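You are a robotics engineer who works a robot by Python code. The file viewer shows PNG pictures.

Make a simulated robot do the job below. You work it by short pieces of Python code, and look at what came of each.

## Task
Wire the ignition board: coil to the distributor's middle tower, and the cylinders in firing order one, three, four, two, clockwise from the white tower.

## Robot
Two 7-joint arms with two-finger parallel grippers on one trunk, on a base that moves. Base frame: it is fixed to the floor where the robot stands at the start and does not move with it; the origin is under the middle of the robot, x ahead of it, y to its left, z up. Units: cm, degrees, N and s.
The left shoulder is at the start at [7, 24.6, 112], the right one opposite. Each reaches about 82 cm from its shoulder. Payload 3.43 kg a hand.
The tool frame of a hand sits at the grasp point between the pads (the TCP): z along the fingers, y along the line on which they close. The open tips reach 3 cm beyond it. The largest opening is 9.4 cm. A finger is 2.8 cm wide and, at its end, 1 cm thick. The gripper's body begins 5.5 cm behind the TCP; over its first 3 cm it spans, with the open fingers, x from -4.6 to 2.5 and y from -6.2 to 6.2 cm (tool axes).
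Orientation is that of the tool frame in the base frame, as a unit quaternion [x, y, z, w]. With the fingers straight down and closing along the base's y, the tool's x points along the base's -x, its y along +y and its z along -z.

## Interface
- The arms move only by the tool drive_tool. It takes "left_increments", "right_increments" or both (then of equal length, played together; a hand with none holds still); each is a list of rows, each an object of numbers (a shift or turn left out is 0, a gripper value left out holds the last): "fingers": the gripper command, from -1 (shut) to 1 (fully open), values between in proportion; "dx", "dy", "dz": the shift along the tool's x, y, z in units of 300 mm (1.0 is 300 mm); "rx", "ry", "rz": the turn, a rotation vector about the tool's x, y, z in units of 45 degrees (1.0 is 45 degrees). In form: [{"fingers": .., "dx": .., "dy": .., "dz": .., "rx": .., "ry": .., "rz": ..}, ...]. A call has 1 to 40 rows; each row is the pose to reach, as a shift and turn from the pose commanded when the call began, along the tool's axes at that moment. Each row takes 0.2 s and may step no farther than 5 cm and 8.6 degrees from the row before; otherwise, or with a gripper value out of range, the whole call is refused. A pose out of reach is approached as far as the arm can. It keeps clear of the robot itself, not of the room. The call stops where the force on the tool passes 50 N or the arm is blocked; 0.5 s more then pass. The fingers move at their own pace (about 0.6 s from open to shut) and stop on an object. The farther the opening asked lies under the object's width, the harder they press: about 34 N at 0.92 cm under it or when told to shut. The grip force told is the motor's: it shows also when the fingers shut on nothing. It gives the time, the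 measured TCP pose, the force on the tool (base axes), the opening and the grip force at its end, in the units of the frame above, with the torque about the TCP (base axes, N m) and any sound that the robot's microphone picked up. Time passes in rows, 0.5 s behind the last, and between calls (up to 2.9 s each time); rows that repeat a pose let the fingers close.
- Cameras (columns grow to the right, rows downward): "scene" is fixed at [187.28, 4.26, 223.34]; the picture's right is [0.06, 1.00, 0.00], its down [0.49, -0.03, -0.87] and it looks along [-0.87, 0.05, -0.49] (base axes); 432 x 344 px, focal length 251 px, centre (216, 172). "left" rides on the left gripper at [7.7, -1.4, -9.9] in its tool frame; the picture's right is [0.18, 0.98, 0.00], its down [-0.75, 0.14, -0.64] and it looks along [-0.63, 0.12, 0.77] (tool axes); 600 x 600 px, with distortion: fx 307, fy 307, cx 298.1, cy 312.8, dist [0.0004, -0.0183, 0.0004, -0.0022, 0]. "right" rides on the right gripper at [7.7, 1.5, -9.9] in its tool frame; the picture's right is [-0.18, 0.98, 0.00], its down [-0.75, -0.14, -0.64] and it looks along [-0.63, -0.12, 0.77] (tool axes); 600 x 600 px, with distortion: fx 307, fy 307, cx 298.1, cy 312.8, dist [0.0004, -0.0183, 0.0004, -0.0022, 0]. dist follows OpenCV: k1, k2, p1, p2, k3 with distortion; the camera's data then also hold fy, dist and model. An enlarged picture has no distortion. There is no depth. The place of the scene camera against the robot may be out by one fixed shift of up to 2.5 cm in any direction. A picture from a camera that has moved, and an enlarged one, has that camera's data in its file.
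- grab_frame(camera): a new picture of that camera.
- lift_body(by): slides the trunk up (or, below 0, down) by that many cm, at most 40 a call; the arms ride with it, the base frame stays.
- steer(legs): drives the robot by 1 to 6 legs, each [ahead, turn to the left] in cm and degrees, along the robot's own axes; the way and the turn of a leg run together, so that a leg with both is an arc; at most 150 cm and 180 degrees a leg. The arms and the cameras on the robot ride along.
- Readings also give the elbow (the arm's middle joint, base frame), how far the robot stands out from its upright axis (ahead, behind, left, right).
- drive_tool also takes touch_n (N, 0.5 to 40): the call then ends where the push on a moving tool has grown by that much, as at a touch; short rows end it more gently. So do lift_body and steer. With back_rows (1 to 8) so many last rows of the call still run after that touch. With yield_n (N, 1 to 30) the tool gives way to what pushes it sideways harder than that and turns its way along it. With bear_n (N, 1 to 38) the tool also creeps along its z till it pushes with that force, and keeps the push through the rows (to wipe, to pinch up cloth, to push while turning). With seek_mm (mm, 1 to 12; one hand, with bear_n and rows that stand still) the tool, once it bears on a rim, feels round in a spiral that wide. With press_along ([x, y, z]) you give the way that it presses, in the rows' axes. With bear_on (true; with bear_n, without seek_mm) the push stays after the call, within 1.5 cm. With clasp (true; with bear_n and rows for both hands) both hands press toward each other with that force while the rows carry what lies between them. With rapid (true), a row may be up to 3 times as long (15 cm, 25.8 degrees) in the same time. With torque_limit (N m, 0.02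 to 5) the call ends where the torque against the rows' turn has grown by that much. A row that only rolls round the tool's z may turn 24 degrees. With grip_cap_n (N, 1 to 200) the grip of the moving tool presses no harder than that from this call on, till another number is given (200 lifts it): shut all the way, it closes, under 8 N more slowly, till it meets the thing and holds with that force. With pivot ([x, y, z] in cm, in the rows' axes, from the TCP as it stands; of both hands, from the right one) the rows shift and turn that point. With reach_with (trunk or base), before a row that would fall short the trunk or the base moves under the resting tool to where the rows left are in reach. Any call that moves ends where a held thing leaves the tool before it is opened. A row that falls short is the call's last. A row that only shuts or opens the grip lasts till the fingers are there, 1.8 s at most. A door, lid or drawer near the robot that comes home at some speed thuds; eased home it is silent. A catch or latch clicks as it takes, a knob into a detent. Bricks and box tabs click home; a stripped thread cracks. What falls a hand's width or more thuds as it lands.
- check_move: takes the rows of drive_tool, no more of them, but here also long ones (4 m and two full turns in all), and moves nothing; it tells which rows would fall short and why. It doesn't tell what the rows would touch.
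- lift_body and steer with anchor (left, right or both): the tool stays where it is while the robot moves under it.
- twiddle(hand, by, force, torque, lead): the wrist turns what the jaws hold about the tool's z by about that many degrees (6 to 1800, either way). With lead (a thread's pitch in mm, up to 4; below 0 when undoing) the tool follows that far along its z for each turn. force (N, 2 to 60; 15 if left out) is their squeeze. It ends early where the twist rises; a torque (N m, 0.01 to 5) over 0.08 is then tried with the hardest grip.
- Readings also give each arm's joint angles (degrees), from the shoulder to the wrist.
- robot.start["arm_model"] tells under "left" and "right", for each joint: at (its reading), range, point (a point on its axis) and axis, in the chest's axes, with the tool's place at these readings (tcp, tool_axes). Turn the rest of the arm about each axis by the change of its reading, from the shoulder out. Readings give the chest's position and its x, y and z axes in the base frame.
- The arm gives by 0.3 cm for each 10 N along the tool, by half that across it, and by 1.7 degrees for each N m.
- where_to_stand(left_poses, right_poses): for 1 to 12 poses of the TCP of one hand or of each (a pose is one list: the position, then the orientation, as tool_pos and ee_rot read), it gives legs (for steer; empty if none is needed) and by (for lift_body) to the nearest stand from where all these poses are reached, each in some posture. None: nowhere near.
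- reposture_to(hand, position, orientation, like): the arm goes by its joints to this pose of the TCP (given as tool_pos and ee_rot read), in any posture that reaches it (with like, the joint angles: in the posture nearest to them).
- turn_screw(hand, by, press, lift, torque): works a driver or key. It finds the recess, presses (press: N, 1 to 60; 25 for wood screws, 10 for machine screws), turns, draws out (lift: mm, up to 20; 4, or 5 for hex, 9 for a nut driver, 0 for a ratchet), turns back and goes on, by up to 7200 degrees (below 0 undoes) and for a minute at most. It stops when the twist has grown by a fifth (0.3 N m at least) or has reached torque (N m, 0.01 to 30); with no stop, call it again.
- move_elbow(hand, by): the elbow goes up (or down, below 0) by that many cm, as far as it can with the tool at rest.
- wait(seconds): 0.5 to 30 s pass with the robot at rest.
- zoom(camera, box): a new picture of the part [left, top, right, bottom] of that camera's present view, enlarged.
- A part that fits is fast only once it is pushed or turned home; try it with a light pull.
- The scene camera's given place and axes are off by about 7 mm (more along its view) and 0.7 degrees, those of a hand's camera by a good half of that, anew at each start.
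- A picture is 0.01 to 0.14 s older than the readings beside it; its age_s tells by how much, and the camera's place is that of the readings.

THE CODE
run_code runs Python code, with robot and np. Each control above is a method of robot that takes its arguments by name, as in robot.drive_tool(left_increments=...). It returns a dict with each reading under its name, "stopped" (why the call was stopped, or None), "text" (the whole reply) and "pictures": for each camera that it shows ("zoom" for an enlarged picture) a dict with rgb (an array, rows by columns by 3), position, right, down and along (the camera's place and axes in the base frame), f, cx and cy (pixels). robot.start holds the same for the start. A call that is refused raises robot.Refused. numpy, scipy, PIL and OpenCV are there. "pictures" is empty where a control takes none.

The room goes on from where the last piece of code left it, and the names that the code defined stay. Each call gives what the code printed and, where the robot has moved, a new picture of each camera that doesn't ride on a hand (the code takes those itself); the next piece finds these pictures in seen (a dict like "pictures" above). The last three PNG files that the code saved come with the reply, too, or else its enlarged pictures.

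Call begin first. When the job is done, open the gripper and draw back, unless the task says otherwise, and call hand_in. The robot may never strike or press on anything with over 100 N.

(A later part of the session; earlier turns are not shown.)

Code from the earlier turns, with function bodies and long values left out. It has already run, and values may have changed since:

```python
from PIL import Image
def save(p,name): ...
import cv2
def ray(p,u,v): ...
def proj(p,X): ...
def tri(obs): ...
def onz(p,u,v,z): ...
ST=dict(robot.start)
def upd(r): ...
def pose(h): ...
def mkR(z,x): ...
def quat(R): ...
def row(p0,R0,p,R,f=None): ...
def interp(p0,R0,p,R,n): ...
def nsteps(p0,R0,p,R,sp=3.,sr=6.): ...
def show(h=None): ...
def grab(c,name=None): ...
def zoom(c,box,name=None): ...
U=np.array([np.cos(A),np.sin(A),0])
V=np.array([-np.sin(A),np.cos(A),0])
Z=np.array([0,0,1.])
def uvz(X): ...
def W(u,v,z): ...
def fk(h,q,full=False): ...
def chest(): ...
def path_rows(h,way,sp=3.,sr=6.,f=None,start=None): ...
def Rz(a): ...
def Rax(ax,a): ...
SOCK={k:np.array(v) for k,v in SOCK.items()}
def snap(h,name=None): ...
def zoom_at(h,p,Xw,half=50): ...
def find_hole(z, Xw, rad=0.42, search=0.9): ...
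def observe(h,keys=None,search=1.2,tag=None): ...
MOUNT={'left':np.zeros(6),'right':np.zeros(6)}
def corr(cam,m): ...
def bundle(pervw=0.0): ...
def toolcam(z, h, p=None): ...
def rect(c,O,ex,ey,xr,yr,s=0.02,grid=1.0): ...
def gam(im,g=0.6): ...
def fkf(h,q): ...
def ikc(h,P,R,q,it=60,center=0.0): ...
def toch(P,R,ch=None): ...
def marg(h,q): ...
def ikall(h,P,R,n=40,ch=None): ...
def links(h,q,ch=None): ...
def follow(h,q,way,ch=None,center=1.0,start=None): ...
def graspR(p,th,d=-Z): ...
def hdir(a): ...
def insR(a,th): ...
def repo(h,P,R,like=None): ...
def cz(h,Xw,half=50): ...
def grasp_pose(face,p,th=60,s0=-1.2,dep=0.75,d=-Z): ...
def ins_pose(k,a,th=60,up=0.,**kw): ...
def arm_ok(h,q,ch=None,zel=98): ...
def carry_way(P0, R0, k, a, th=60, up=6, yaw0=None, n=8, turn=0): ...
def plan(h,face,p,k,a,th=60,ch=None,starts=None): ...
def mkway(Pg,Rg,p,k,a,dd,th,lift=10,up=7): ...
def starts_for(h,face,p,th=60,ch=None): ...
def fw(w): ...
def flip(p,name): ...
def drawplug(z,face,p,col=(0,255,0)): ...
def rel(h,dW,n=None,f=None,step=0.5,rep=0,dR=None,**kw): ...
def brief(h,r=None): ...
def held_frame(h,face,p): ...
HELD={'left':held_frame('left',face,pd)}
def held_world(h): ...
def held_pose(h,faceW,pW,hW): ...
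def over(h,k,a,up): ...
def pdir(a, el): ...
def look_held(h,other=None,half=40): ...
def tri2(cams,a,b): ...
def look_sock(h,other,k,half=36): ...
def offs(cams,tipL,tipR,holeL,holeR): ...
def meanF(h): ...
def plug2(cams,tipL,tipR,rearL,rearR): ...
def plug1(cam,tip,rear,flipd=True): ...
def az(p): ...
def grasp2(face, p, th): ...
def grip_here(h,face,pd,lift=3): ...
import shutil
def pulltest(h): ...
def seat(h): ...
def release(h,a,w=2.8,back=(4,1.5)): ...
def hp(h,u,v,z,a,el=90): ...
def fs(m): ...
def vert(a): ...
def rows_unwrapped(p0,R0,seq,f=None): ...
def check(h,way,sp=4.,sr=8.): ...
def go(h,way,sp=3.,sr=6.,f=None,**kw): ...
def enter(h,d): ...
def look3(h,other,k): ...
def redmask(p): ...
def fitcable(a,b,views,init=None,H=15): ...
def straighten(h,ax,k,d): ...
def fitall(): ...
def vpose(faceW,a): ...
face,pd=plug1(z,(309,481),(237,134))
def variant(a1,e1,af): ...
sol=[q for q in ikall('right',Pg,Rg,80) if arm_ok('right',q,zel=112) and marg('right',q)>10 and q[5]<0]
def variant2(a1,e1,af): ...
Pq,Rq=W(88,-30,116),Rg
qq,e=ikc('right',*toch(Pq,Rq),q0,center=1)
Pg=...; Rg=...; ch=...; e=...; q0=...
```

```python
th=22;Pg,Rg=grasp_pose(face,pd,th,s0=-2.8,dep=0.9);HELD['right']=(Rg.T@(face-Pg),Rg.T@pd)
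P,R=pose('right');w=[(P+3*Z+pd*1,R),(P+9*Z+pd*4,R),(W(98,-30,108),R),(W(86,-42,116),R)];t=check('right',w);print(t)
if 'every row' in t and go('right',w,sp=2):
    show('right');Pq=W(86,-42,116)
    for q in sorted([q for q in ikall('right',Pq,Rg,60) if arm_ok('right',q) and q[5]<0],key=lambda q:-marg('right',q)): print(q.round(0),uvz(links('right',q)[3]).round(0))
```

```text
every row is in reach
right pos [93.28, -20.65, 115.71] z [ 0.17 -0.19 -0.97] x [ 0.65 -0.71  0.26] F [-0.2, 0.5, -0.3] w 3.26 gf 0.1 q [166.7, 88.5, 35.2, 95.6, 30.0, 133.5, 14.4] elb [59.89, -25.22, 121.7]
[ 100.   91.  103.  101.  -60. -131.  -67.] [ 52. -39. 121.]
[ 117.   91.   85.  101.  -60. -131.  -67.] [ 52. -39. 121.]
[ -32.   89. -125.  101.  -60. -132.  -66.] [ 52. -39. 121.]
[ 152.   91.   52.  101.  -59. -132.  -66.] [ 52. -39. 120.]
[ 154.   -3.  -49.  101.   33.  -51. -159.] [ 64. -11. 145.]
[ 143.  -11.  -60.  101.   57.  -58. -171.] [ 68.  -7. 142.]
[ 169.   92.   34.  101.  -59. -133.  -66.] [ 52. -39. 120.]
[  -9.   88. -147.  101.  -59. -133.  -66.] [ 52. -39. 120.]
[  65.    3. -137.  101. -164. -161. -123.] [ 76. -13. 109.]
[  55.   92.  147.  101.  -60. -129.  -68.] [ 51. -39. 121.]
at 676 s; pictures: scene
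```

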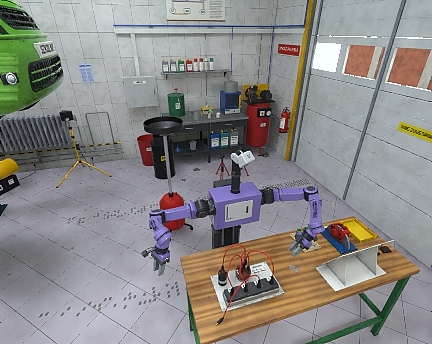

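```python
try:
    repo('right',Pq,Rg,[110,91,92,101,-60,-131,-67])
except robot.Refused as e: print('refused',e)
up,dn=variant2(35,25,40)
appr=[(W(100,-28,106),Rg),(Pg+8*Z+pd*4,Rg),(Pg+3*Z+pd*1.2,Rg),(Pg,Rg)]
print(check('right',appr+up))
qs,ok=follow('right',np.array(ST['right_joint angles']),appr);print(ok,qs[-1].round(0),uvz(links('right',qs[-1])[[3,5]]))
```

```text
right pos [93.62, -20.47, 116.12] z [ 0.25 -0.28 -0.93] x [ 0.63 -0.68  0.37] F [0.3, 0.4, 0.6] w 3.26 gf 0.1 q [118.3, 90.6, 84.2, 100.6, -59.5, -131.5, -66.6] elb [59.82, -25.57, 120.85]
every row is in reach
True [ 86.  36.  68.  76. -85. -85. -46.] [[ 74.24 -24.44 116.87]
 [ 99.38  -7.03 102.98]]
at 681 s; pictures: scene
```

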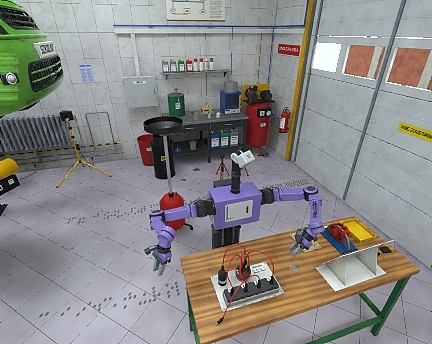

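```python
ok=go('right',appr[:2],sp=2,sr=4,f=fw(3.3))
if ok: ok=go('right',[appr[2],(Pg+1.3*Z,Rg)],sp=0.7,touch_n=4)
show('right')
z=corr(zoom('right',[200,190,400,390]),MOUNT['right']);Image.fromarray(drawplug(z,face,pd)[::-1,::-1]).save('a.png');zoom('scene',[190,255,270,319],'c.png')
```

```text
right pos [103.13, 11.63, 86.95] z [ 0.26 -0.27 -0.93] x [ 0.63 -0.68  0.37] F [-0.6, 0.6, -0.8] w 3.26 gf 0.0 q [82.2, 37.8, 75.7, 76.9, -87.6, -89.8, -45.3] elb [77.28, -7.31, 116.22]
at 690 s; pictures: scene, a.png, c.png
```

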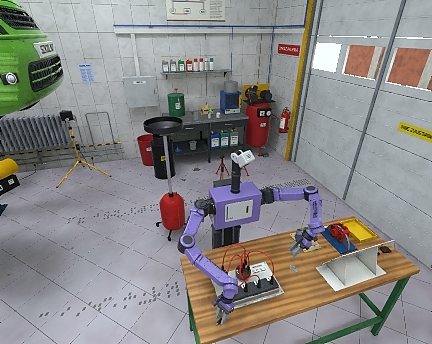

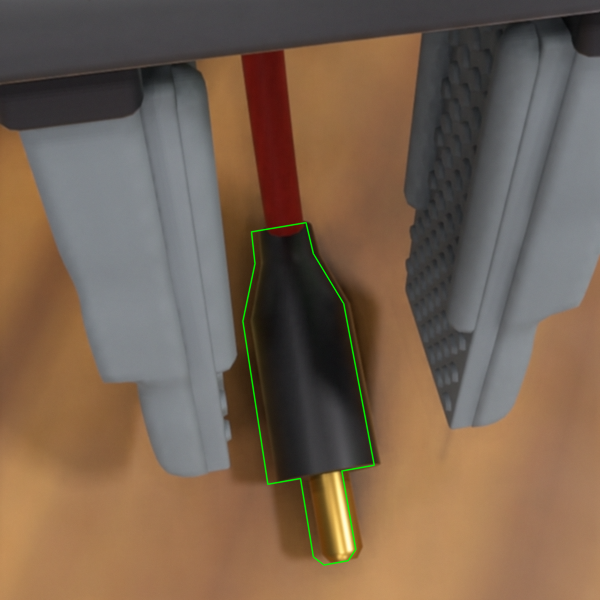

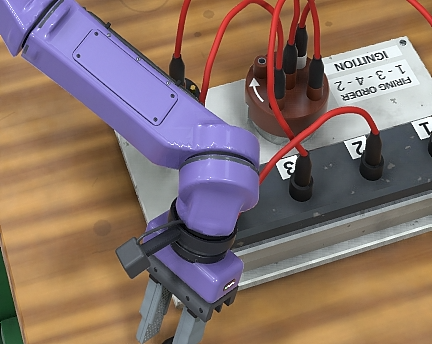

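```python
e=Pg-pose('right')[0];print(uvz(e));rel('right',[e[0]*0.8,e[1]*0.8,0],n=1)
grip_here('right',face,pd,lift=2)
if 1.35<ST['right_grip_width']<1.8:
    up,dn=variant2(35,25,40);up[1]=hp('right',104,-16,97,118,8);t=check('right',up[1:]);print(t)
    if 'every row' in t: go('right',up[1:4],sp=1.2,sr=3.5)
show();zoom('scene',[180,200,310,304],'c.png');flip(snap('left'),'b.png');cams=look_held('right',None)
```

```text
[-0.13 -0.13 -1.59]
right uvz [102.79 -13.18  85.3 ] F [ 0.54 -0.34  0.4 ] M [-0.01  0.    0.01] w 3.26 gf 0.1 stop stopped in row 19 (right hand): the force on the tool changed by as much as was asked; the commanded pose now lies on the row's line, as far along as the tool got
right uvz [102.69 -13.38  85.47] F [ 1.18  0.64 -0.4 ] M [-0.02  0.    0.02] w 1.53 gf 34.1 stop None
(array([1.39, 0.  , 3.36]), array([0.93, 0.  , 0.37]))
right uvz [102.75 -13.35  87.41] F [-0.56 -0.17  0.  ] M [ 0.03 -0.01  0.01] w 1.53 gf 34.6 stop None
   > right joints allow a turn about the tool's z of: [220.0, -120.0]
every row is in reach
left pos [79.99, 56.65, 110.12] z [ 0.08 -0.57 -0.82] x [-0.12  0.81 -0.57] F [-1.2, 0.2, -0.3] w 3.06 gf 0.0 q [118.0, 62.4, 65.0, 101.2, -21.6, -84.7, -41.1] elb [46.11, 77.47, 126.35]
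right pos [93.4, 24.49, 123.25] z [-0.01 -0.08 -1.  ] x [-0.11 -0.99  0.08] F [0.3, -0.5, 0.5] w 1.53 gf 34.3 q [128.6, 22.2, 67.9, 70.7, -12.5, -126.1, 18.0] elb [73.99, -0.93, 136.5]
at 705 s; pictures: scene, c.png, b.png, a.png
```

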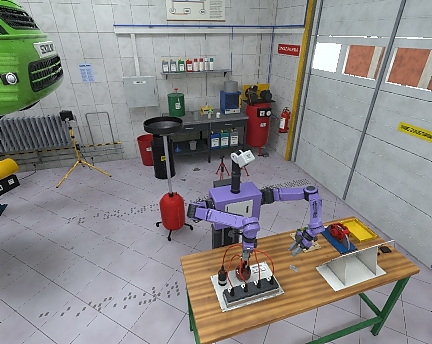

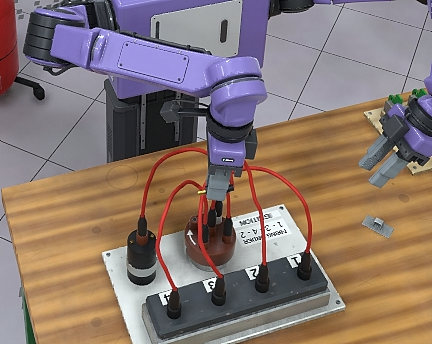

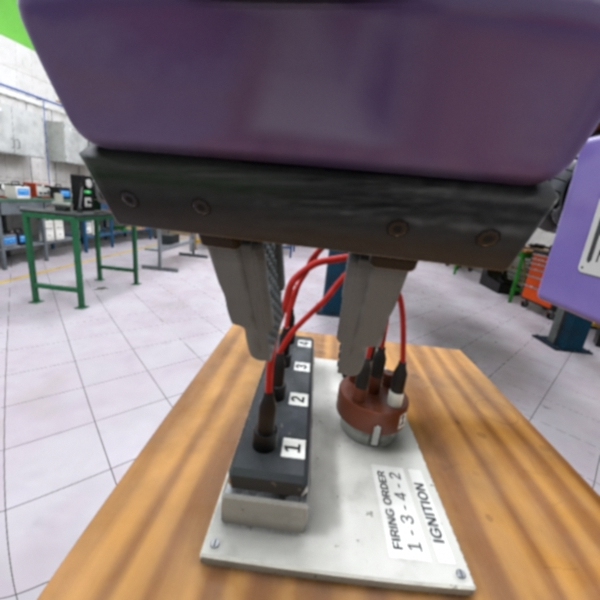

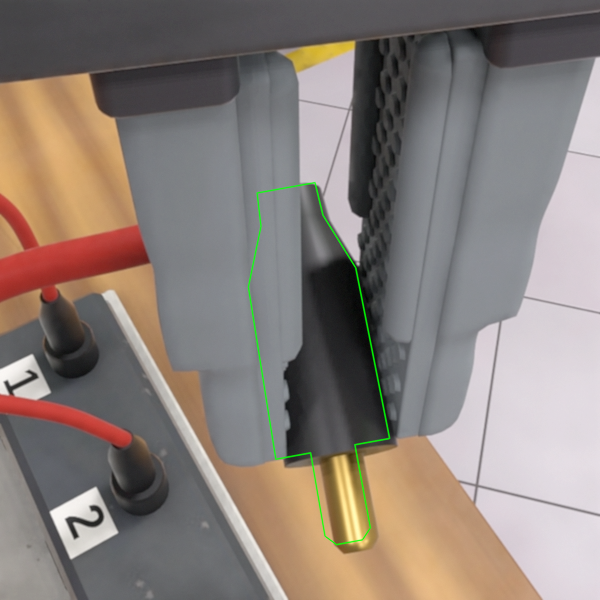

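```python
w=[(W(92,40,112),insR(-95,20))];t=check('left',w);print(t, uvz(W(92,40,112)-19*insR(-95,20)[:,2]))
w=[(W(84,38,112),insR(-88,20))];t=check('left',w);print(t, uvz(W(84,38,112)-19*insR(-88,20)[:,2]))
if 'every row' in t: go('left',w,sp=2,f=1.0)
flip(snap('left'),'b.png');flip(snap('right'),'a.png');zoom('scene',[215,235,285,295],'c.png')
```

```text
every row is in reach [ 93.56  57.79 118.5 ]
every row is in reach [ 83.38  55.84 118.5 ]
at 707 s; pictures: scene, b.png, a.png, c.png
```

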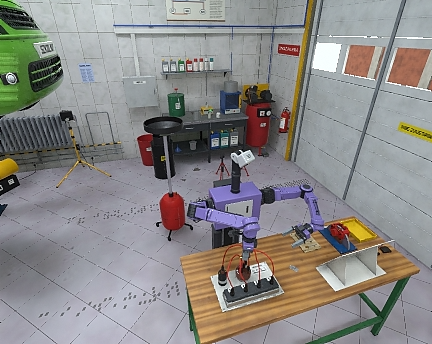

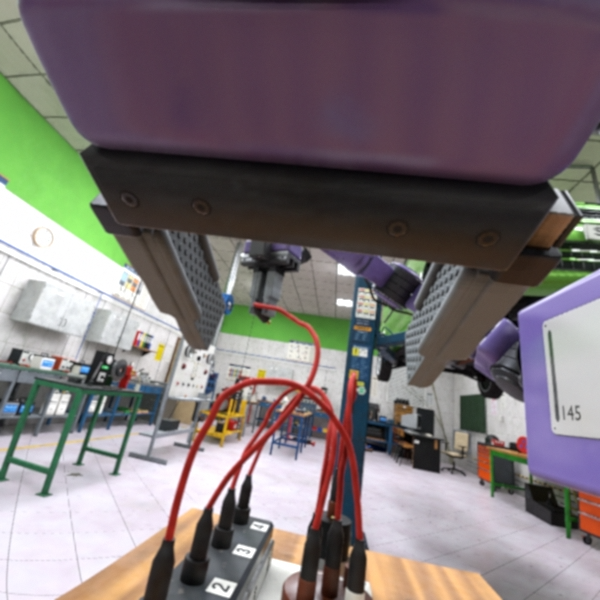

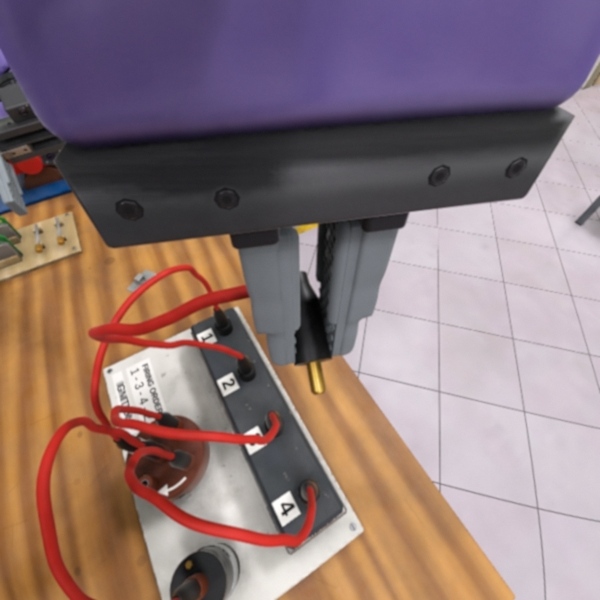

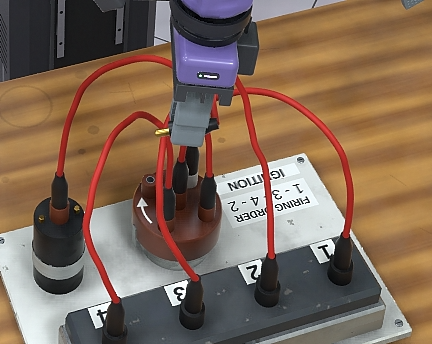

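```python
TOP=SOCK['c2']+4.4*Z
def rearpose(u,v,z,a,el):
    p,hh=pdir(a+180,el);rear=W(u,v,z);print('lead span',round(np.linalg.norm(rear-TOP),1));return held_pose('right',rear+4.4*p,p,hh)
w=[rearpose(95,8,130.5,55,25),rearpose(86,10,130.5,42,25),rearpose(78,11,127.5,35,30)]
t=check('right',w);print(t)
if 'every row' in t: go('right',w,sp=0.8,sr=3,touch_n=3)
show('right');flip(snap('left'),'b.png');flip(snap('right'),'a.png');zoom('scene',[205,215,295,291],'c.png')
```

```text
lead span 35.0
lead span 35.7
lead span 35.6
every row is in reach
right pos [71.46, 26.85, 128.96] z [ 0.08  0.11 -0.99] x [-0.65 -0.74 -0.13] F [-0.8, 0.2, 0.1] w 1.53 gf 33.8 q [155.8, 32.6, 71.4, 109.8, -4.3, -104.6, 67.5] elb [64.54, -8.19, 143.32]
at 719 s; pictures: scene, b.png, a.png, c.png
```

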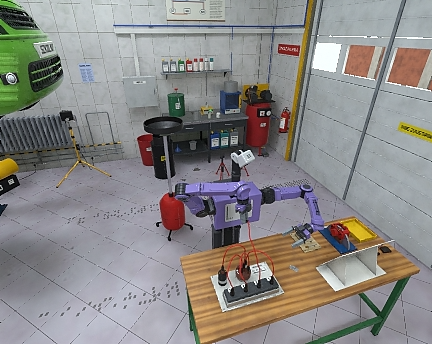

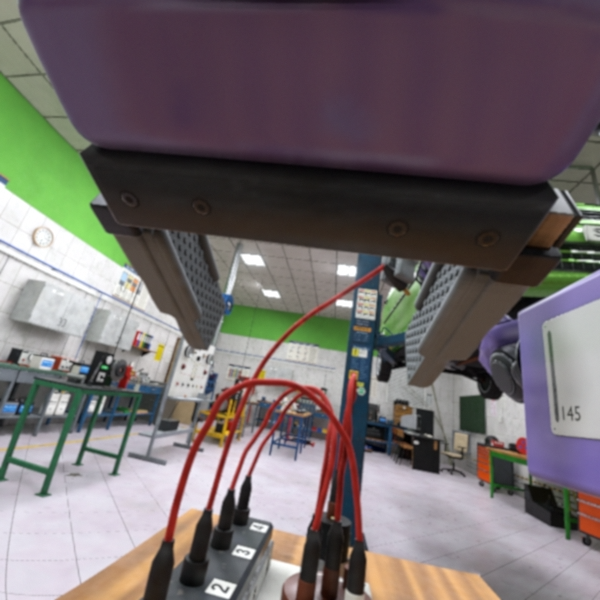

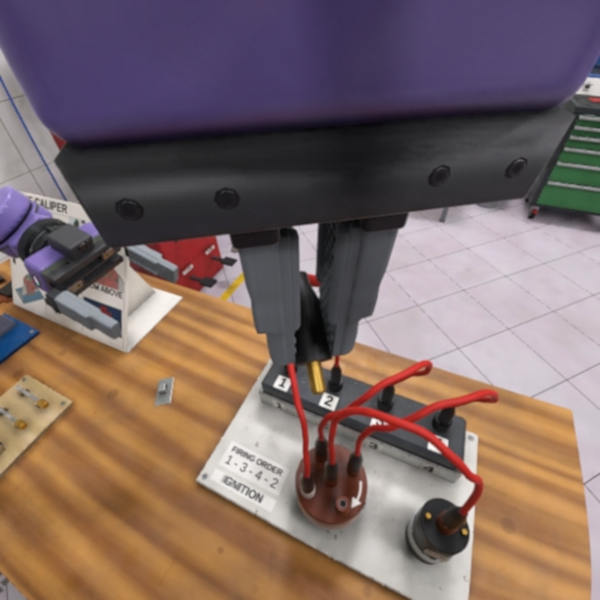

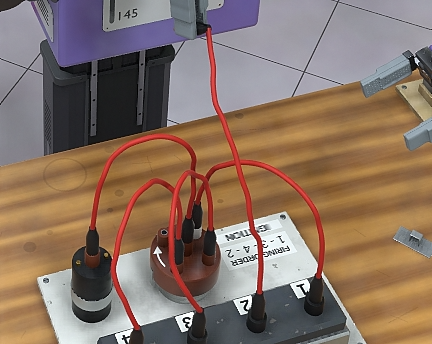

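```python
w=[rearpose(76,11,120,35,33)];t=check('right',w);print(t)
go('right',w,sp=0.8,sr=3,touch_n=3);print(uvz(pose('right')[0]))
r=upd(robot.steer(legs=[[-19,0]],anchor='right'));print(r['stopped'],uvz(ST['chest position']));brief('right',r);show()
zoom('scene',[170,185,300,289],'c.png');flip(snap('left'),'b.png')
```

```text
lead span 30.3
every row is in reach
[ 73.58   9.38 121.11]
None [ 23.23  14.68 120.07]
right uvz [ 73.77   9.14 121.08] F [ 0.85 -0.72  0.  ] M [-0.   -0.01  0.01] w 1.53 gf 33.9 stop None
left pos [54.54, 52.21, 111.96] z [ 0.26 -0.91 -0.34] x [-0.09  0.33 -0.94] F [0.2, 0.1, -0.4] w 9.41 gf 0.1 q [112.0, 88.9, 65.2, 116.1, -1.7, -72.7, -62.1] elb [16.2, 74.63, 119.98]
right pos [69.51, 26.35, 121.08] z [ 0.13  0.14 -0.98] x [-0.65 -0.74 -0.19] F [1.0, -0.5, 0.0] w 1.53 gf 33.9 q [135.2, 24.9, 66.0, 91.0, -26.3, -93.6, 50.5] elb [53.35, -7.08, 138.43]
at 728 s; pictures: scene, c.png, b.png
```

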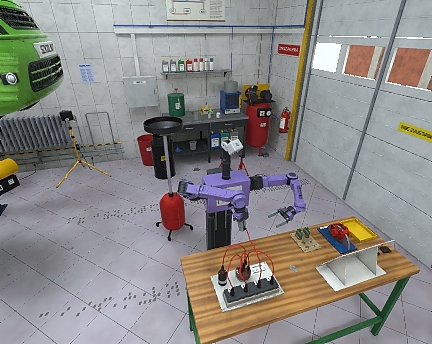

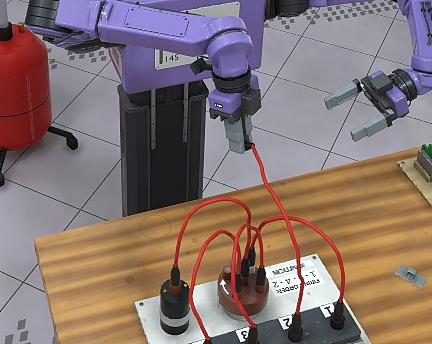

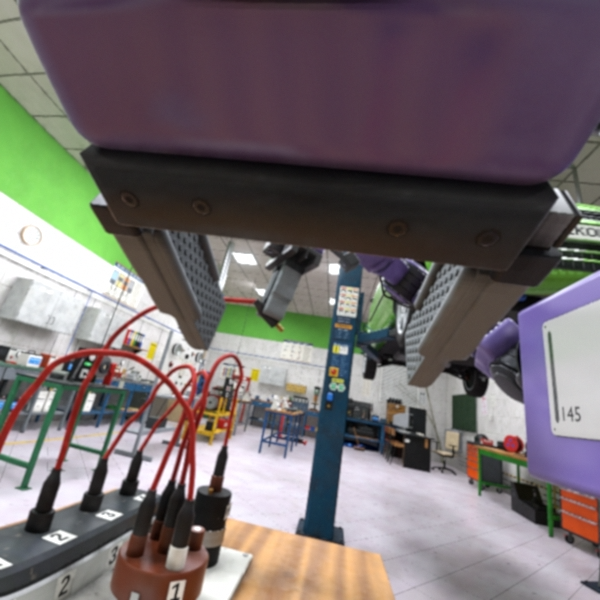

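```python
w=[hp('right',72.5,9.5,110,35,40)];t=check('right',w);print(t)
go('right',w,sp=0.8,sr=3,touch_n=3)
r=upd(robot.lift_body(by=-10,anchor='right'));print(r['stopped'],uvz(ST['chest position']));show()
af=40
dn=[hp('right',72.5,9,102,af,55),hp('right',73.5,4.5,97,af,90),over('right','t1',af,3),over('right','t1',af,0),over('right','t1',af,-1)]
print(check('right',dn));qs,ok=follow('right',np.array(ST['right_joint angles']),dn);print(ok,qs[-1].round(0))
zoom('scene',[170,200,300,304],'c.png');flip(snap('left'),'b.png')
```

```text
every row is in reach
None [ 23.24  14.6  110.12]
left pos [54.56, 52.31, 102.02] z [ 0.25 -0.91 -0.34] x [-0.09  0.32 -0.94] F [-0.5, -0.3, -0.4] w 9.41 gf 0.0 q [111.0, 88.8, 65.8, 116.0, -1.7, -72.6, -62.5] elb [16.47, 73.96, 110.34]
right pos [68.41, 26.62, 113.65] z [ 0.2   0.24 -0.95] x [-0.63 -0.71 -0.31] F [0.0, 0.1, 0.3] w 1.53 gf 34.0 q [138.2, 28.6, 67.7, 96.1, -30.4, -88.1, 51.3] elb [52.26, -9.24, 129.54]
every row is in reach
True [  81.   63.   81.  125. -157.  -29.   76.]
at 734 s; pictures: scene, c.png, b.png
```

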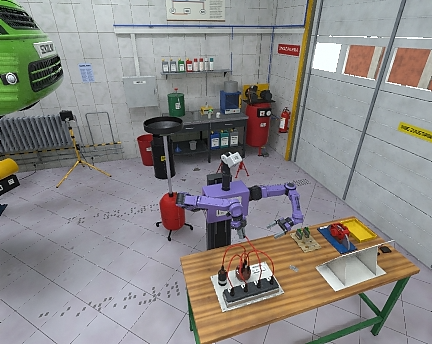

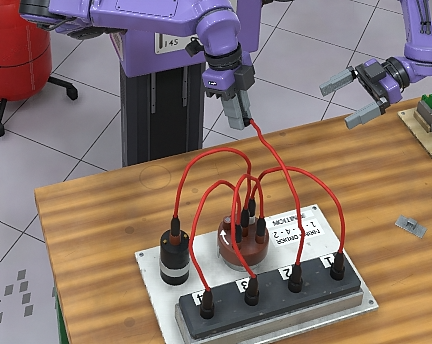

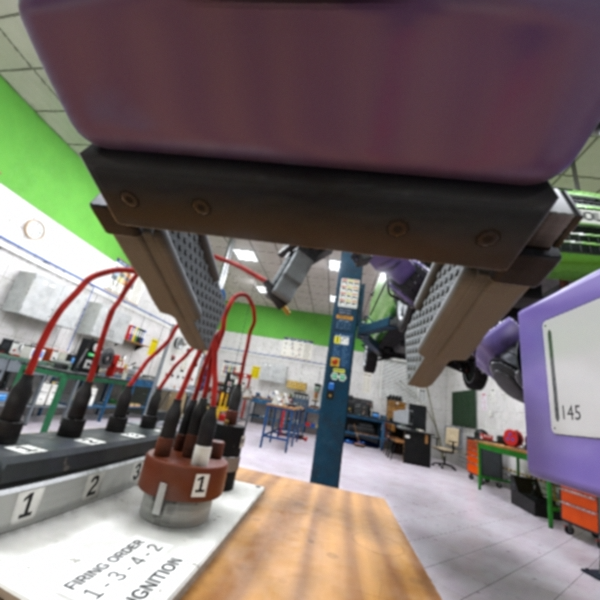

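```python
w=[(W(68,26,104),insR(-62,30))];t=check('left',w);print(t)
if 'every row' in t: go('left',w,sp=2)
ok=go('right',dn[:2],sp=0.8,sr=2.5,touch_n=3);show('right')
zoom('scene',[185,215,295,303],'c.png');flip(snap('left'),'b.png');flip(snap('right'),'a.png')
```

```text
every row is in reach
right pos [68.73, 19.61, 99.55] z [ 0.55  0.75 -0.37] x [-0.22 -0.3  -0.93] F [-0.9, 0.0, 0.1] w 1.53 gf 33.9 q [110.2, 73.2, 62.0, 138.6, -144.5, -30.5, 74.1] elb [48.49, -25.96, 112.65]
at 743 s; pictures: scene, c.png, b.png, a.png
```

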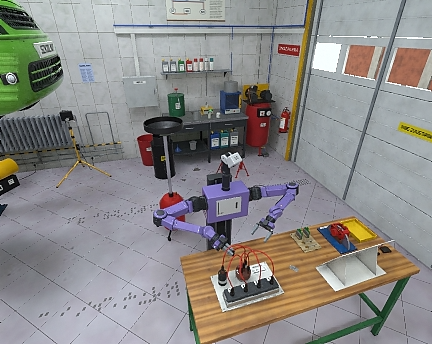

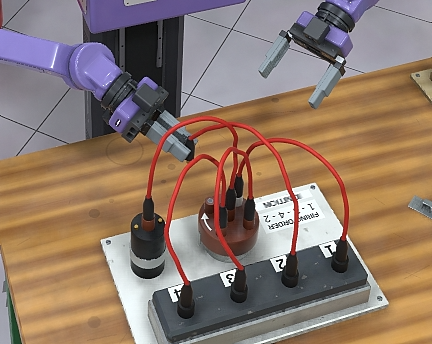

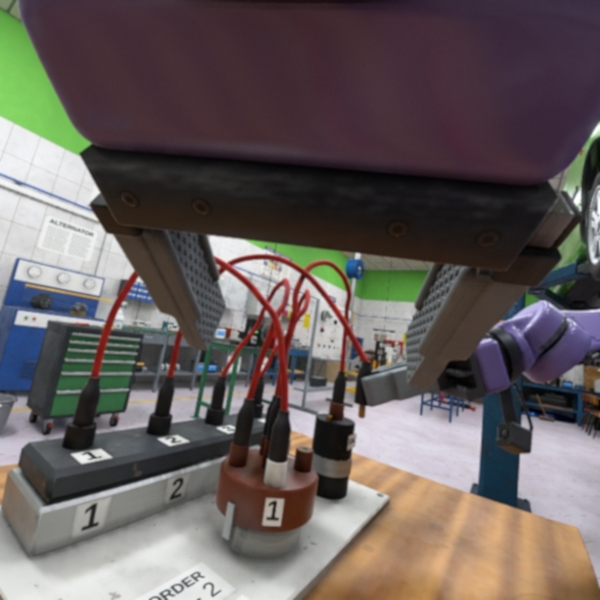

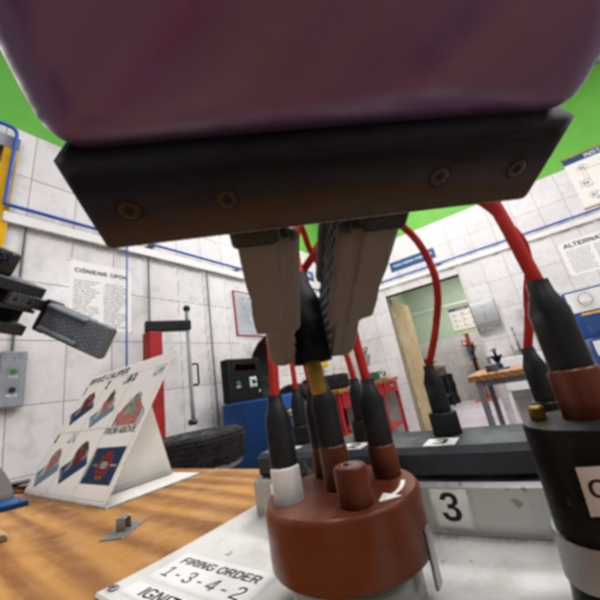

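```python
ok=go('right',[over('right','t1',af,2.8)],sp=0.6,touch_n=3);show('right')
cams2=look_sock('right','left','t1',half=36);shutil.copy('a.png','b.png');cams=look_held('right','left',45)
```

```text
right pos [72.92, 22.6, 96.92] z [ 0.54  0.75 -0.38] x [-0.23 -0.31 -0.92] F [-0.3, 0.4, -0.4] w 1.53 gf 34.2 q [102.3, 62.5, 65.8, 127.1, -152.4, -27.9, 80.8] elb [52.97, -22.45, 111.99]
at 746 s; pictures: scene, b.png, a.png
```

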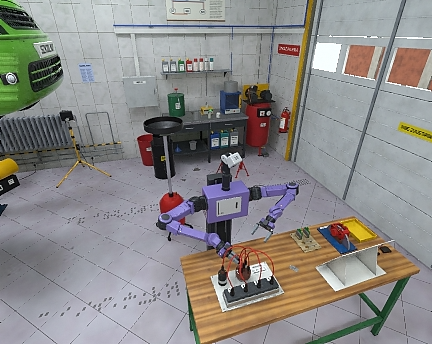

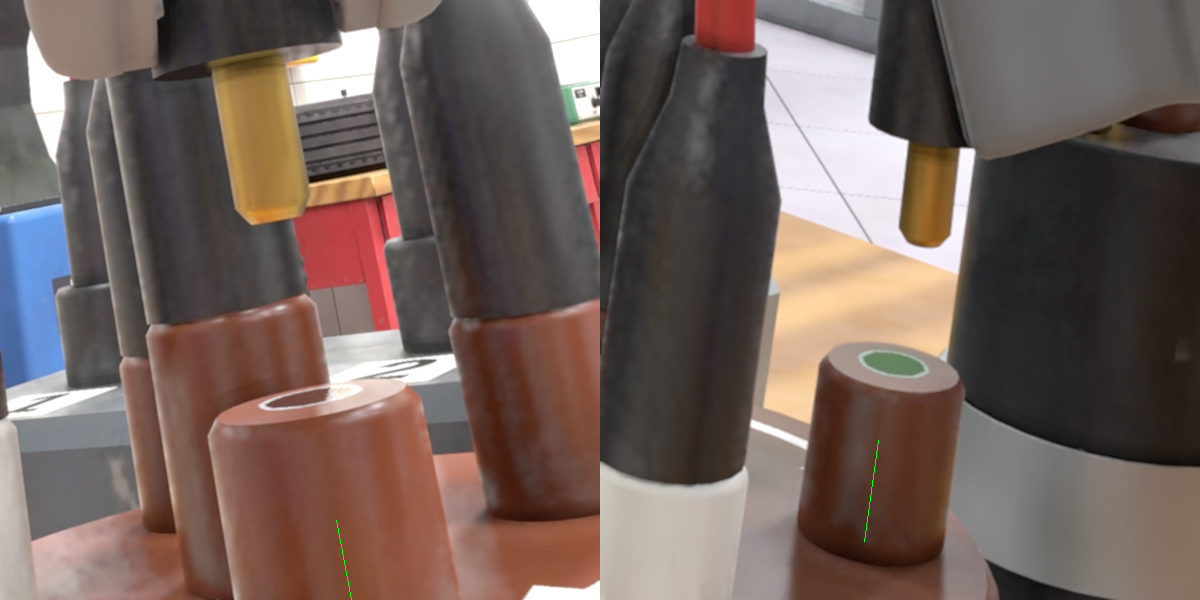

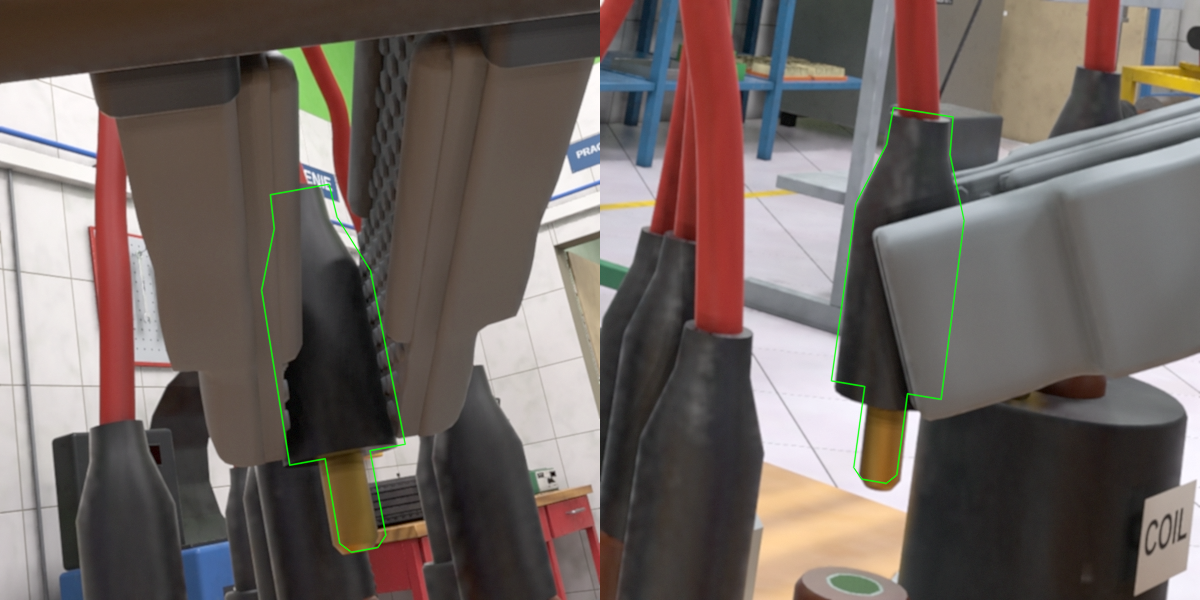

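```python
plug2(cams,(358,548),(879,485),(295,190),(922,117))
d=offs(cams2,(273,217),(924,240),(311,397),(893,363))
r=rel('right',[d[0],d[1],d[2]+0.35],step=0.3,rep=2);brief('right',r)
cams=look_sock('right','left','t1',half=36)
```

```text
tip [78.02  6.39 92.97] [0.03, 0.03] rear [78.14  6.42 98.72] [0.03, 0.03] len 5.75 ax [-0.02 -0.01 -1.  ]
tip [78.    6.42 92.97] [0.02, 0.02] hole [78.17  6.48 91.44] [0.03, 0.03] d [ 0.17  0.06 -1.53]
right uvz [76.62  4.9  95.57] F [-0.07 -0.29 -0.5 ] M [-0.02 -0.01  0.02] w 1.53 gf 34.1 stop None
   > right joints allow a turn about the tool's z of: [140.0, -260.0]
at 747 s; pictures: scene, a.png
```

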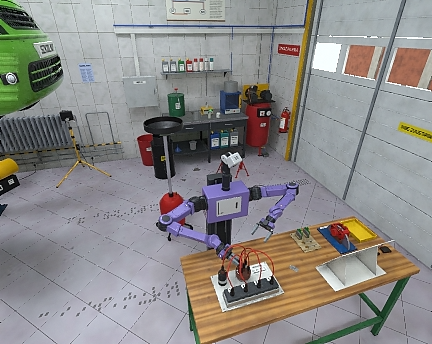

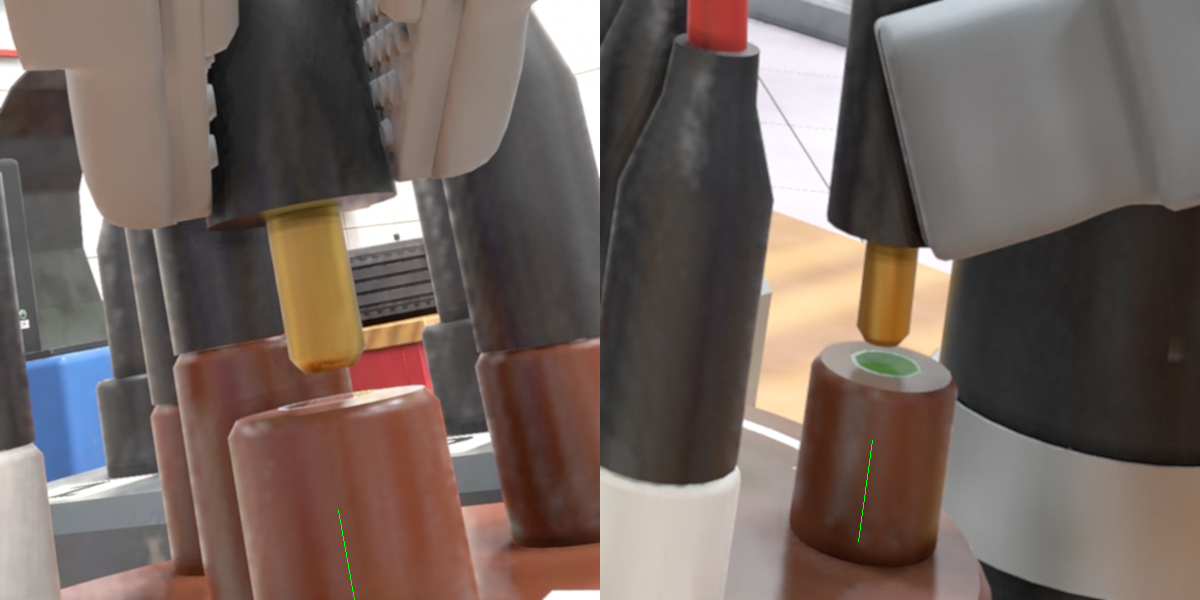

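```python
d=offs(cams,(328,366),(882,339),(331,401),(886,364))
if enter('right',d): print(seat('right'))
cams=look_sock('right','left','t1',half=36)
```

```text
tip [78.33  6.39 91.64] [0.01, 0.01] hole [78.24  6.36 91.35] [0.0, 0.0] d [-0.09 -0.03 -0.28]
right uvz [76.37  4.82 94.44] F [ 0.07  0.7  -0.3 ] M [-0.04 -0.02 -0.01] w 1.53 gf 34.2 stop stopped in row 15 (right hand): the force on the tool changed by as much as was asked; the commanded pose now lies on the row's line, as far along as the tool got
   > right joints allow a turn about the tool's z of: [140.0, -260.0]
   > stopped in row 15 (right hand): the force on the tool changed by as much as was asked; the commanded pose now lies on the row's line, as far along as the tool got
depth 0.81
right uvz [76.24  4.65 93.89] F [ 1.45  1.71 11.7 ] M [ 0.27 -0.31 -0.02] w 1.53 gf 33.6 stop None
   > right joints allow a turn about the tool's z of: [140.0, -260.0]
   > heard: snap
True
at 754 s; pictures: scene, a.png
```

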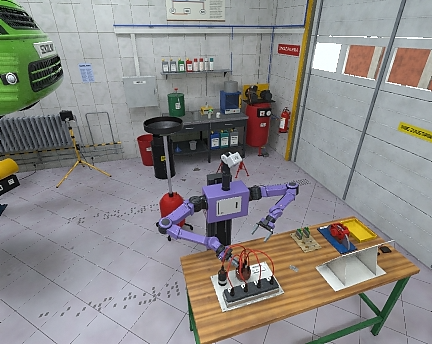

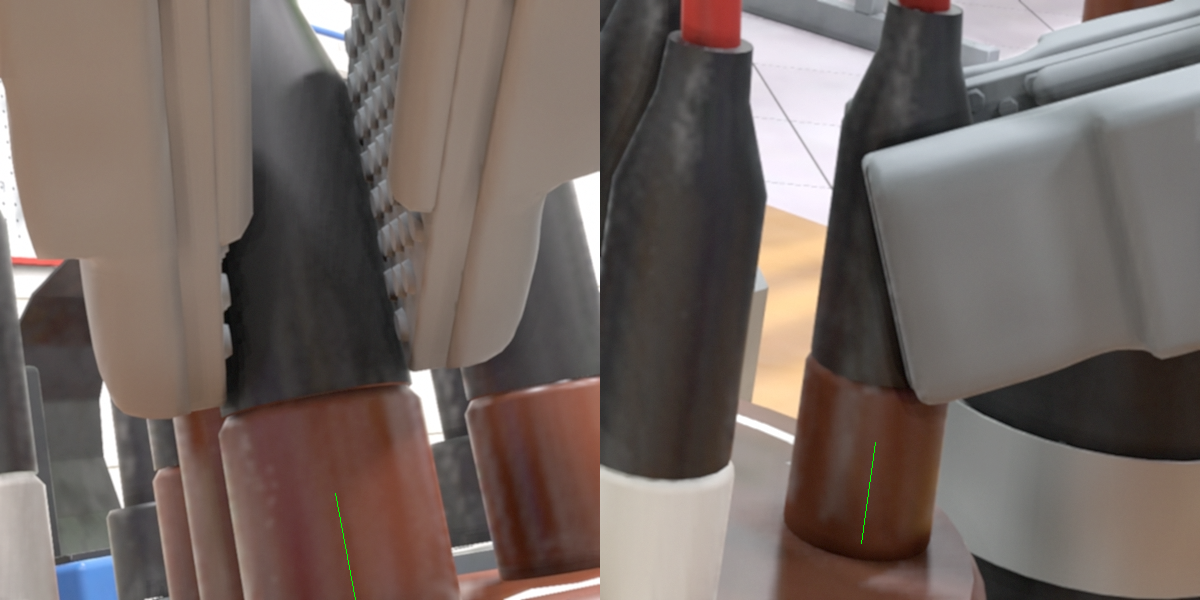

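```python
r=rel('right',-0.25*Z,n=3,touch_n=8);brief('right',r)
release('right',af,w=3.0,back=(6,0))
w=[(W(68,-10,103),insR(55,25))];t=check('right',w);print(t)
if 'every row' in t: go('right',w,sp=1.2,touch_n=5)
rel('right',0*Z,n=3,f=1.0);show()
zoom('scene',[200,225,295,301],'c.png');flip(snap('left'),'b.png');flip(snap('right'),'a.png')
```

```text
right uvz [76.24  4.65 93.88] F [-0.93  0.84  1.2 ] M [ 0.11 -0.11  0.04] w 1.53 gf 33.8 stop stopped in row 3 (right hand): the force on the tool changed by as much as was asked; the commanded pose now lies on the row's line, as far along as the tool got
   > right joints allow a turn about the tool's z of: [140.0, -260.0]
   > stopped in row 3 (right hand): the force on the tool changed by as much as was asked; the commanded pose now lies on the row's line, as far along as the tool got
pull [ 1.71  0.91 -6.41] rise 0.11
right uvz [76.21  4.69 93.96] F [-0.02 -0.1  -1.  ] M [-0.   -0.02 -0.01] w 3.06 gf 0.1 stop None
right uvz [72.03  1.26 96.24] F [ 0.44 -0.31 -0.5 ] M [-0.01  0.    0.02] w 3.06 gf 0.1 stop None
   > right joints allow a turn about the tool's z of: [130.0, -260.0]
every row is in reach
left pos [59.71, 41.08, 104.04] z [ 0.58 -0.64 -0.5 ] x [-0.33  0.37 -0.87] F [0.1, 0.3, 0.6] w 9.41 gf 0.1 q [122.9, 75.2, 62.5, 134.0, -63.1, -32.5, -3.2] elb [22.4, 74.08, 114.2]
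right pos [68.56, 6.43, 103.1] z [ 0.33  0.84 -0.42] x [-0.15 -0.39 -0.91] F [-0.1, -0.8, 0.1] w 9.42 gf 0.0 q [117.0, 101.1, 66.7, 131.5, -44.2, -44.6, -28.3] elb [36.9, -30.98, 107.74]
at 770 s; pictures: scene, c.png, b.png, a.png
```

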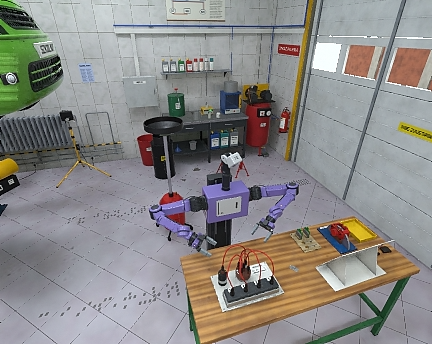

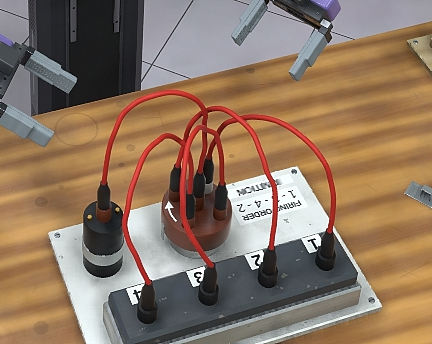

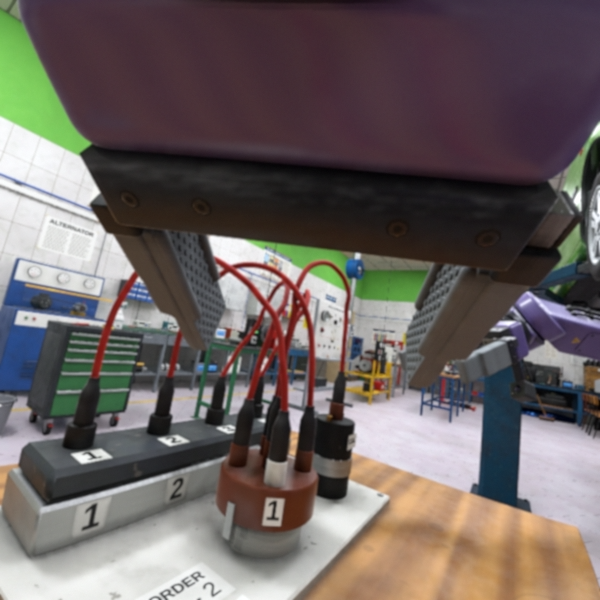

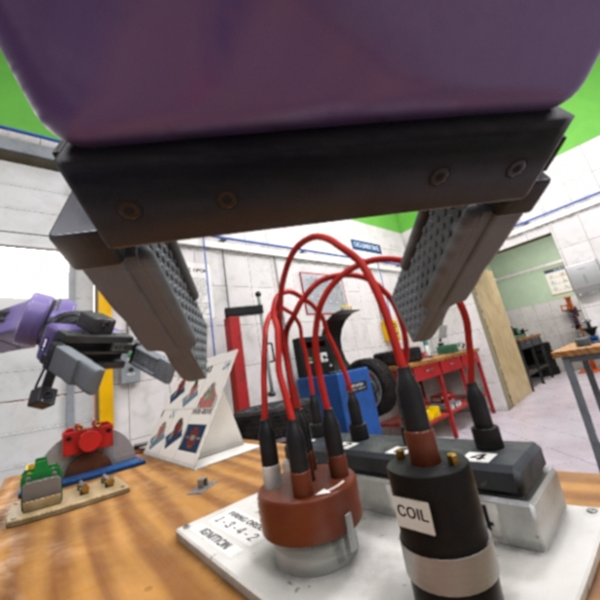

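```python
upd(robot.wait(seconds=3))
for h,name in(('left','a.png'),('right','b.png')):
    ims=[]
    for k in['coil','m','w','t3','t2','t1','c1','c2','c3','c4']:
        z=cz(h,SOCK[k]+1.5*Z,50)
        o=z['position'];n=SOCK[k]-o;n[2]=0;n/=np.linalg.norm(n);ex=np.cross(n,Z)
        im=gam(rect(z,SOCK[k],ex,-Z,(-2,2),(-5.2,1.6),0.016,grid=0),0.65).copy()
        for zz in(0,4.4): i=int((5.2-zz)/0.016);cv2.line(im,(0,i),(25,i),(0,255,0),1);cv2.line(im,(225,i),(250,i),(0,255,0),1)
        cv2.putText(im,k,(4,18),0,0.6,(255,255,0),2);ims.append(im)
    Image.fromarray(np.vstack([np.hstack(ims[:5]),np.hstack(ims[5:])])).save(name)
```

```text
at 773 s; pictures: scene, a.png, b.png
```

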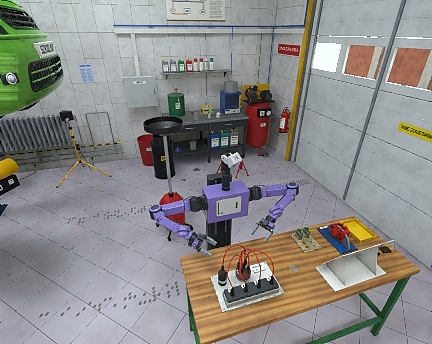

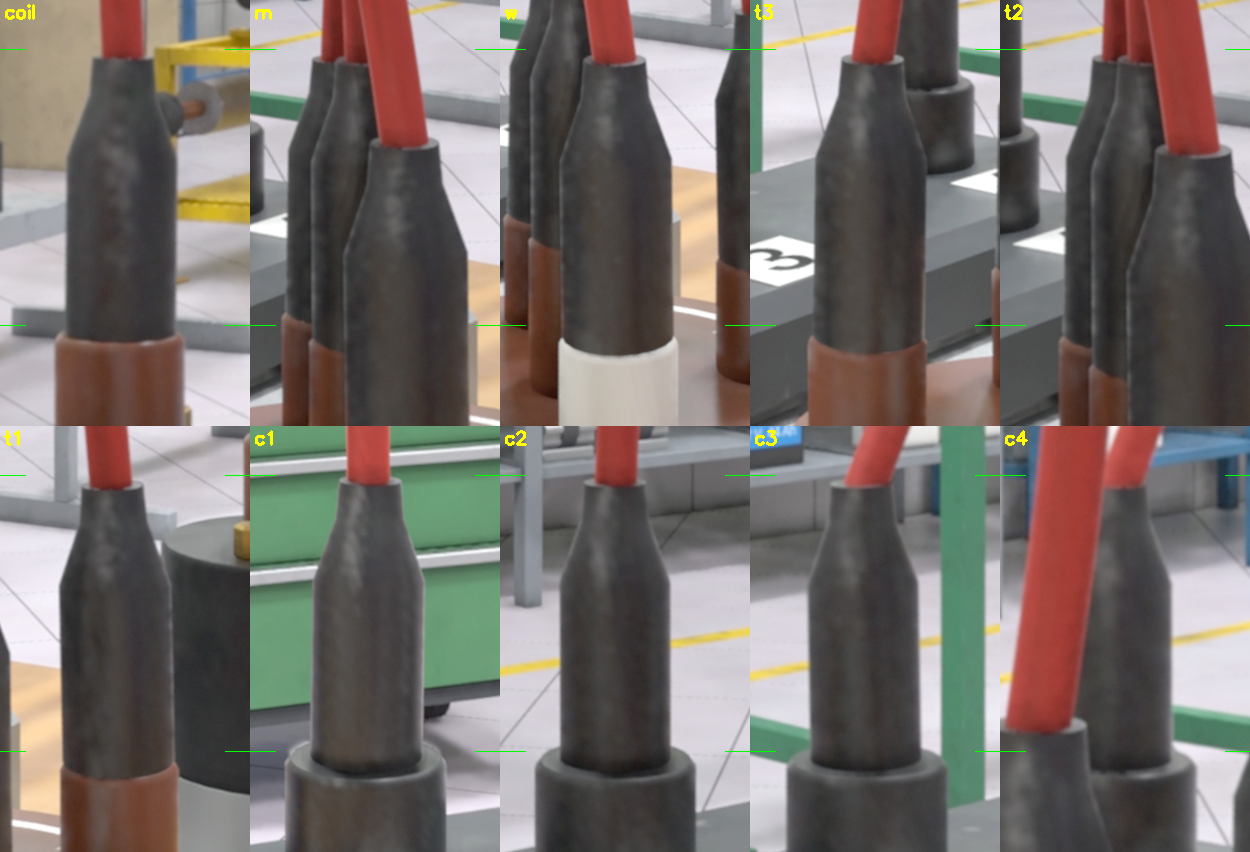

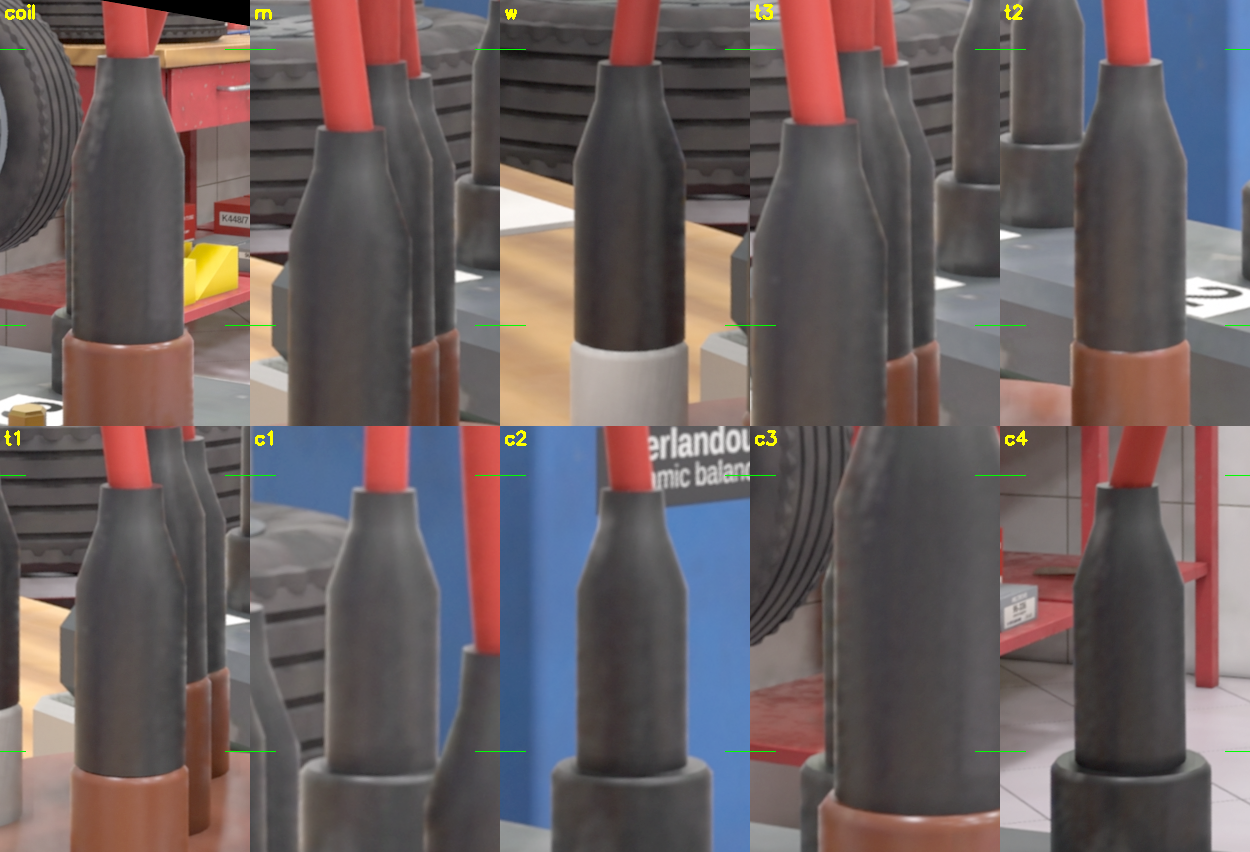

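```python
r=upd(robot.lift_body(by=8));print(r['stopped'])
r=upd(robot.steer(legs=[[-12,0]]));print(r['stopped']);r=upd(robot.wait(seconds=3));show()
zoom('scene',[205,232,295,304],'c.png')
a=np.asarray(robot.start['pictures']['scene']['rgb']).astype(np.uint8);b=np.asarray(robot.grab_frame(camera='scene')['pictures']['scene']['rgb']).astype(np.uint8)
Image.fromarray(np.vstack([a[205:344,170:432],b[205:344,170:432]])).resize((1048,1112),Image.BICUBIC).save('a.png')
```

```text
None
None
left pos [48.3, 38.41, 111.92] z [ 0.58 -0.64 -0.5 ] x [-0.33  0.37 -0.87] F [-0.1, 0.0, 0.2] w 9.41 gf 0.0 q [123.0, 75.1, 62.3, 134.0, -63.2, -32.4, -3.2] elb [11.01, 71.37, 122.29]
right pos [56.86, 3.64, 111.07] z [ 0.33  0.85 -0.42] x [-0.15 -0.39 -0.91] F [-0.1, -0.4, 0.7] w 9.42 gf 0.1 q [118.2, 101.3, 65.7, 131.6, -44.5, -44.9, -27.9] elb [25.09, -33.85, 115.67]
at 780 s; pictures: scene, c.png, a.png
```

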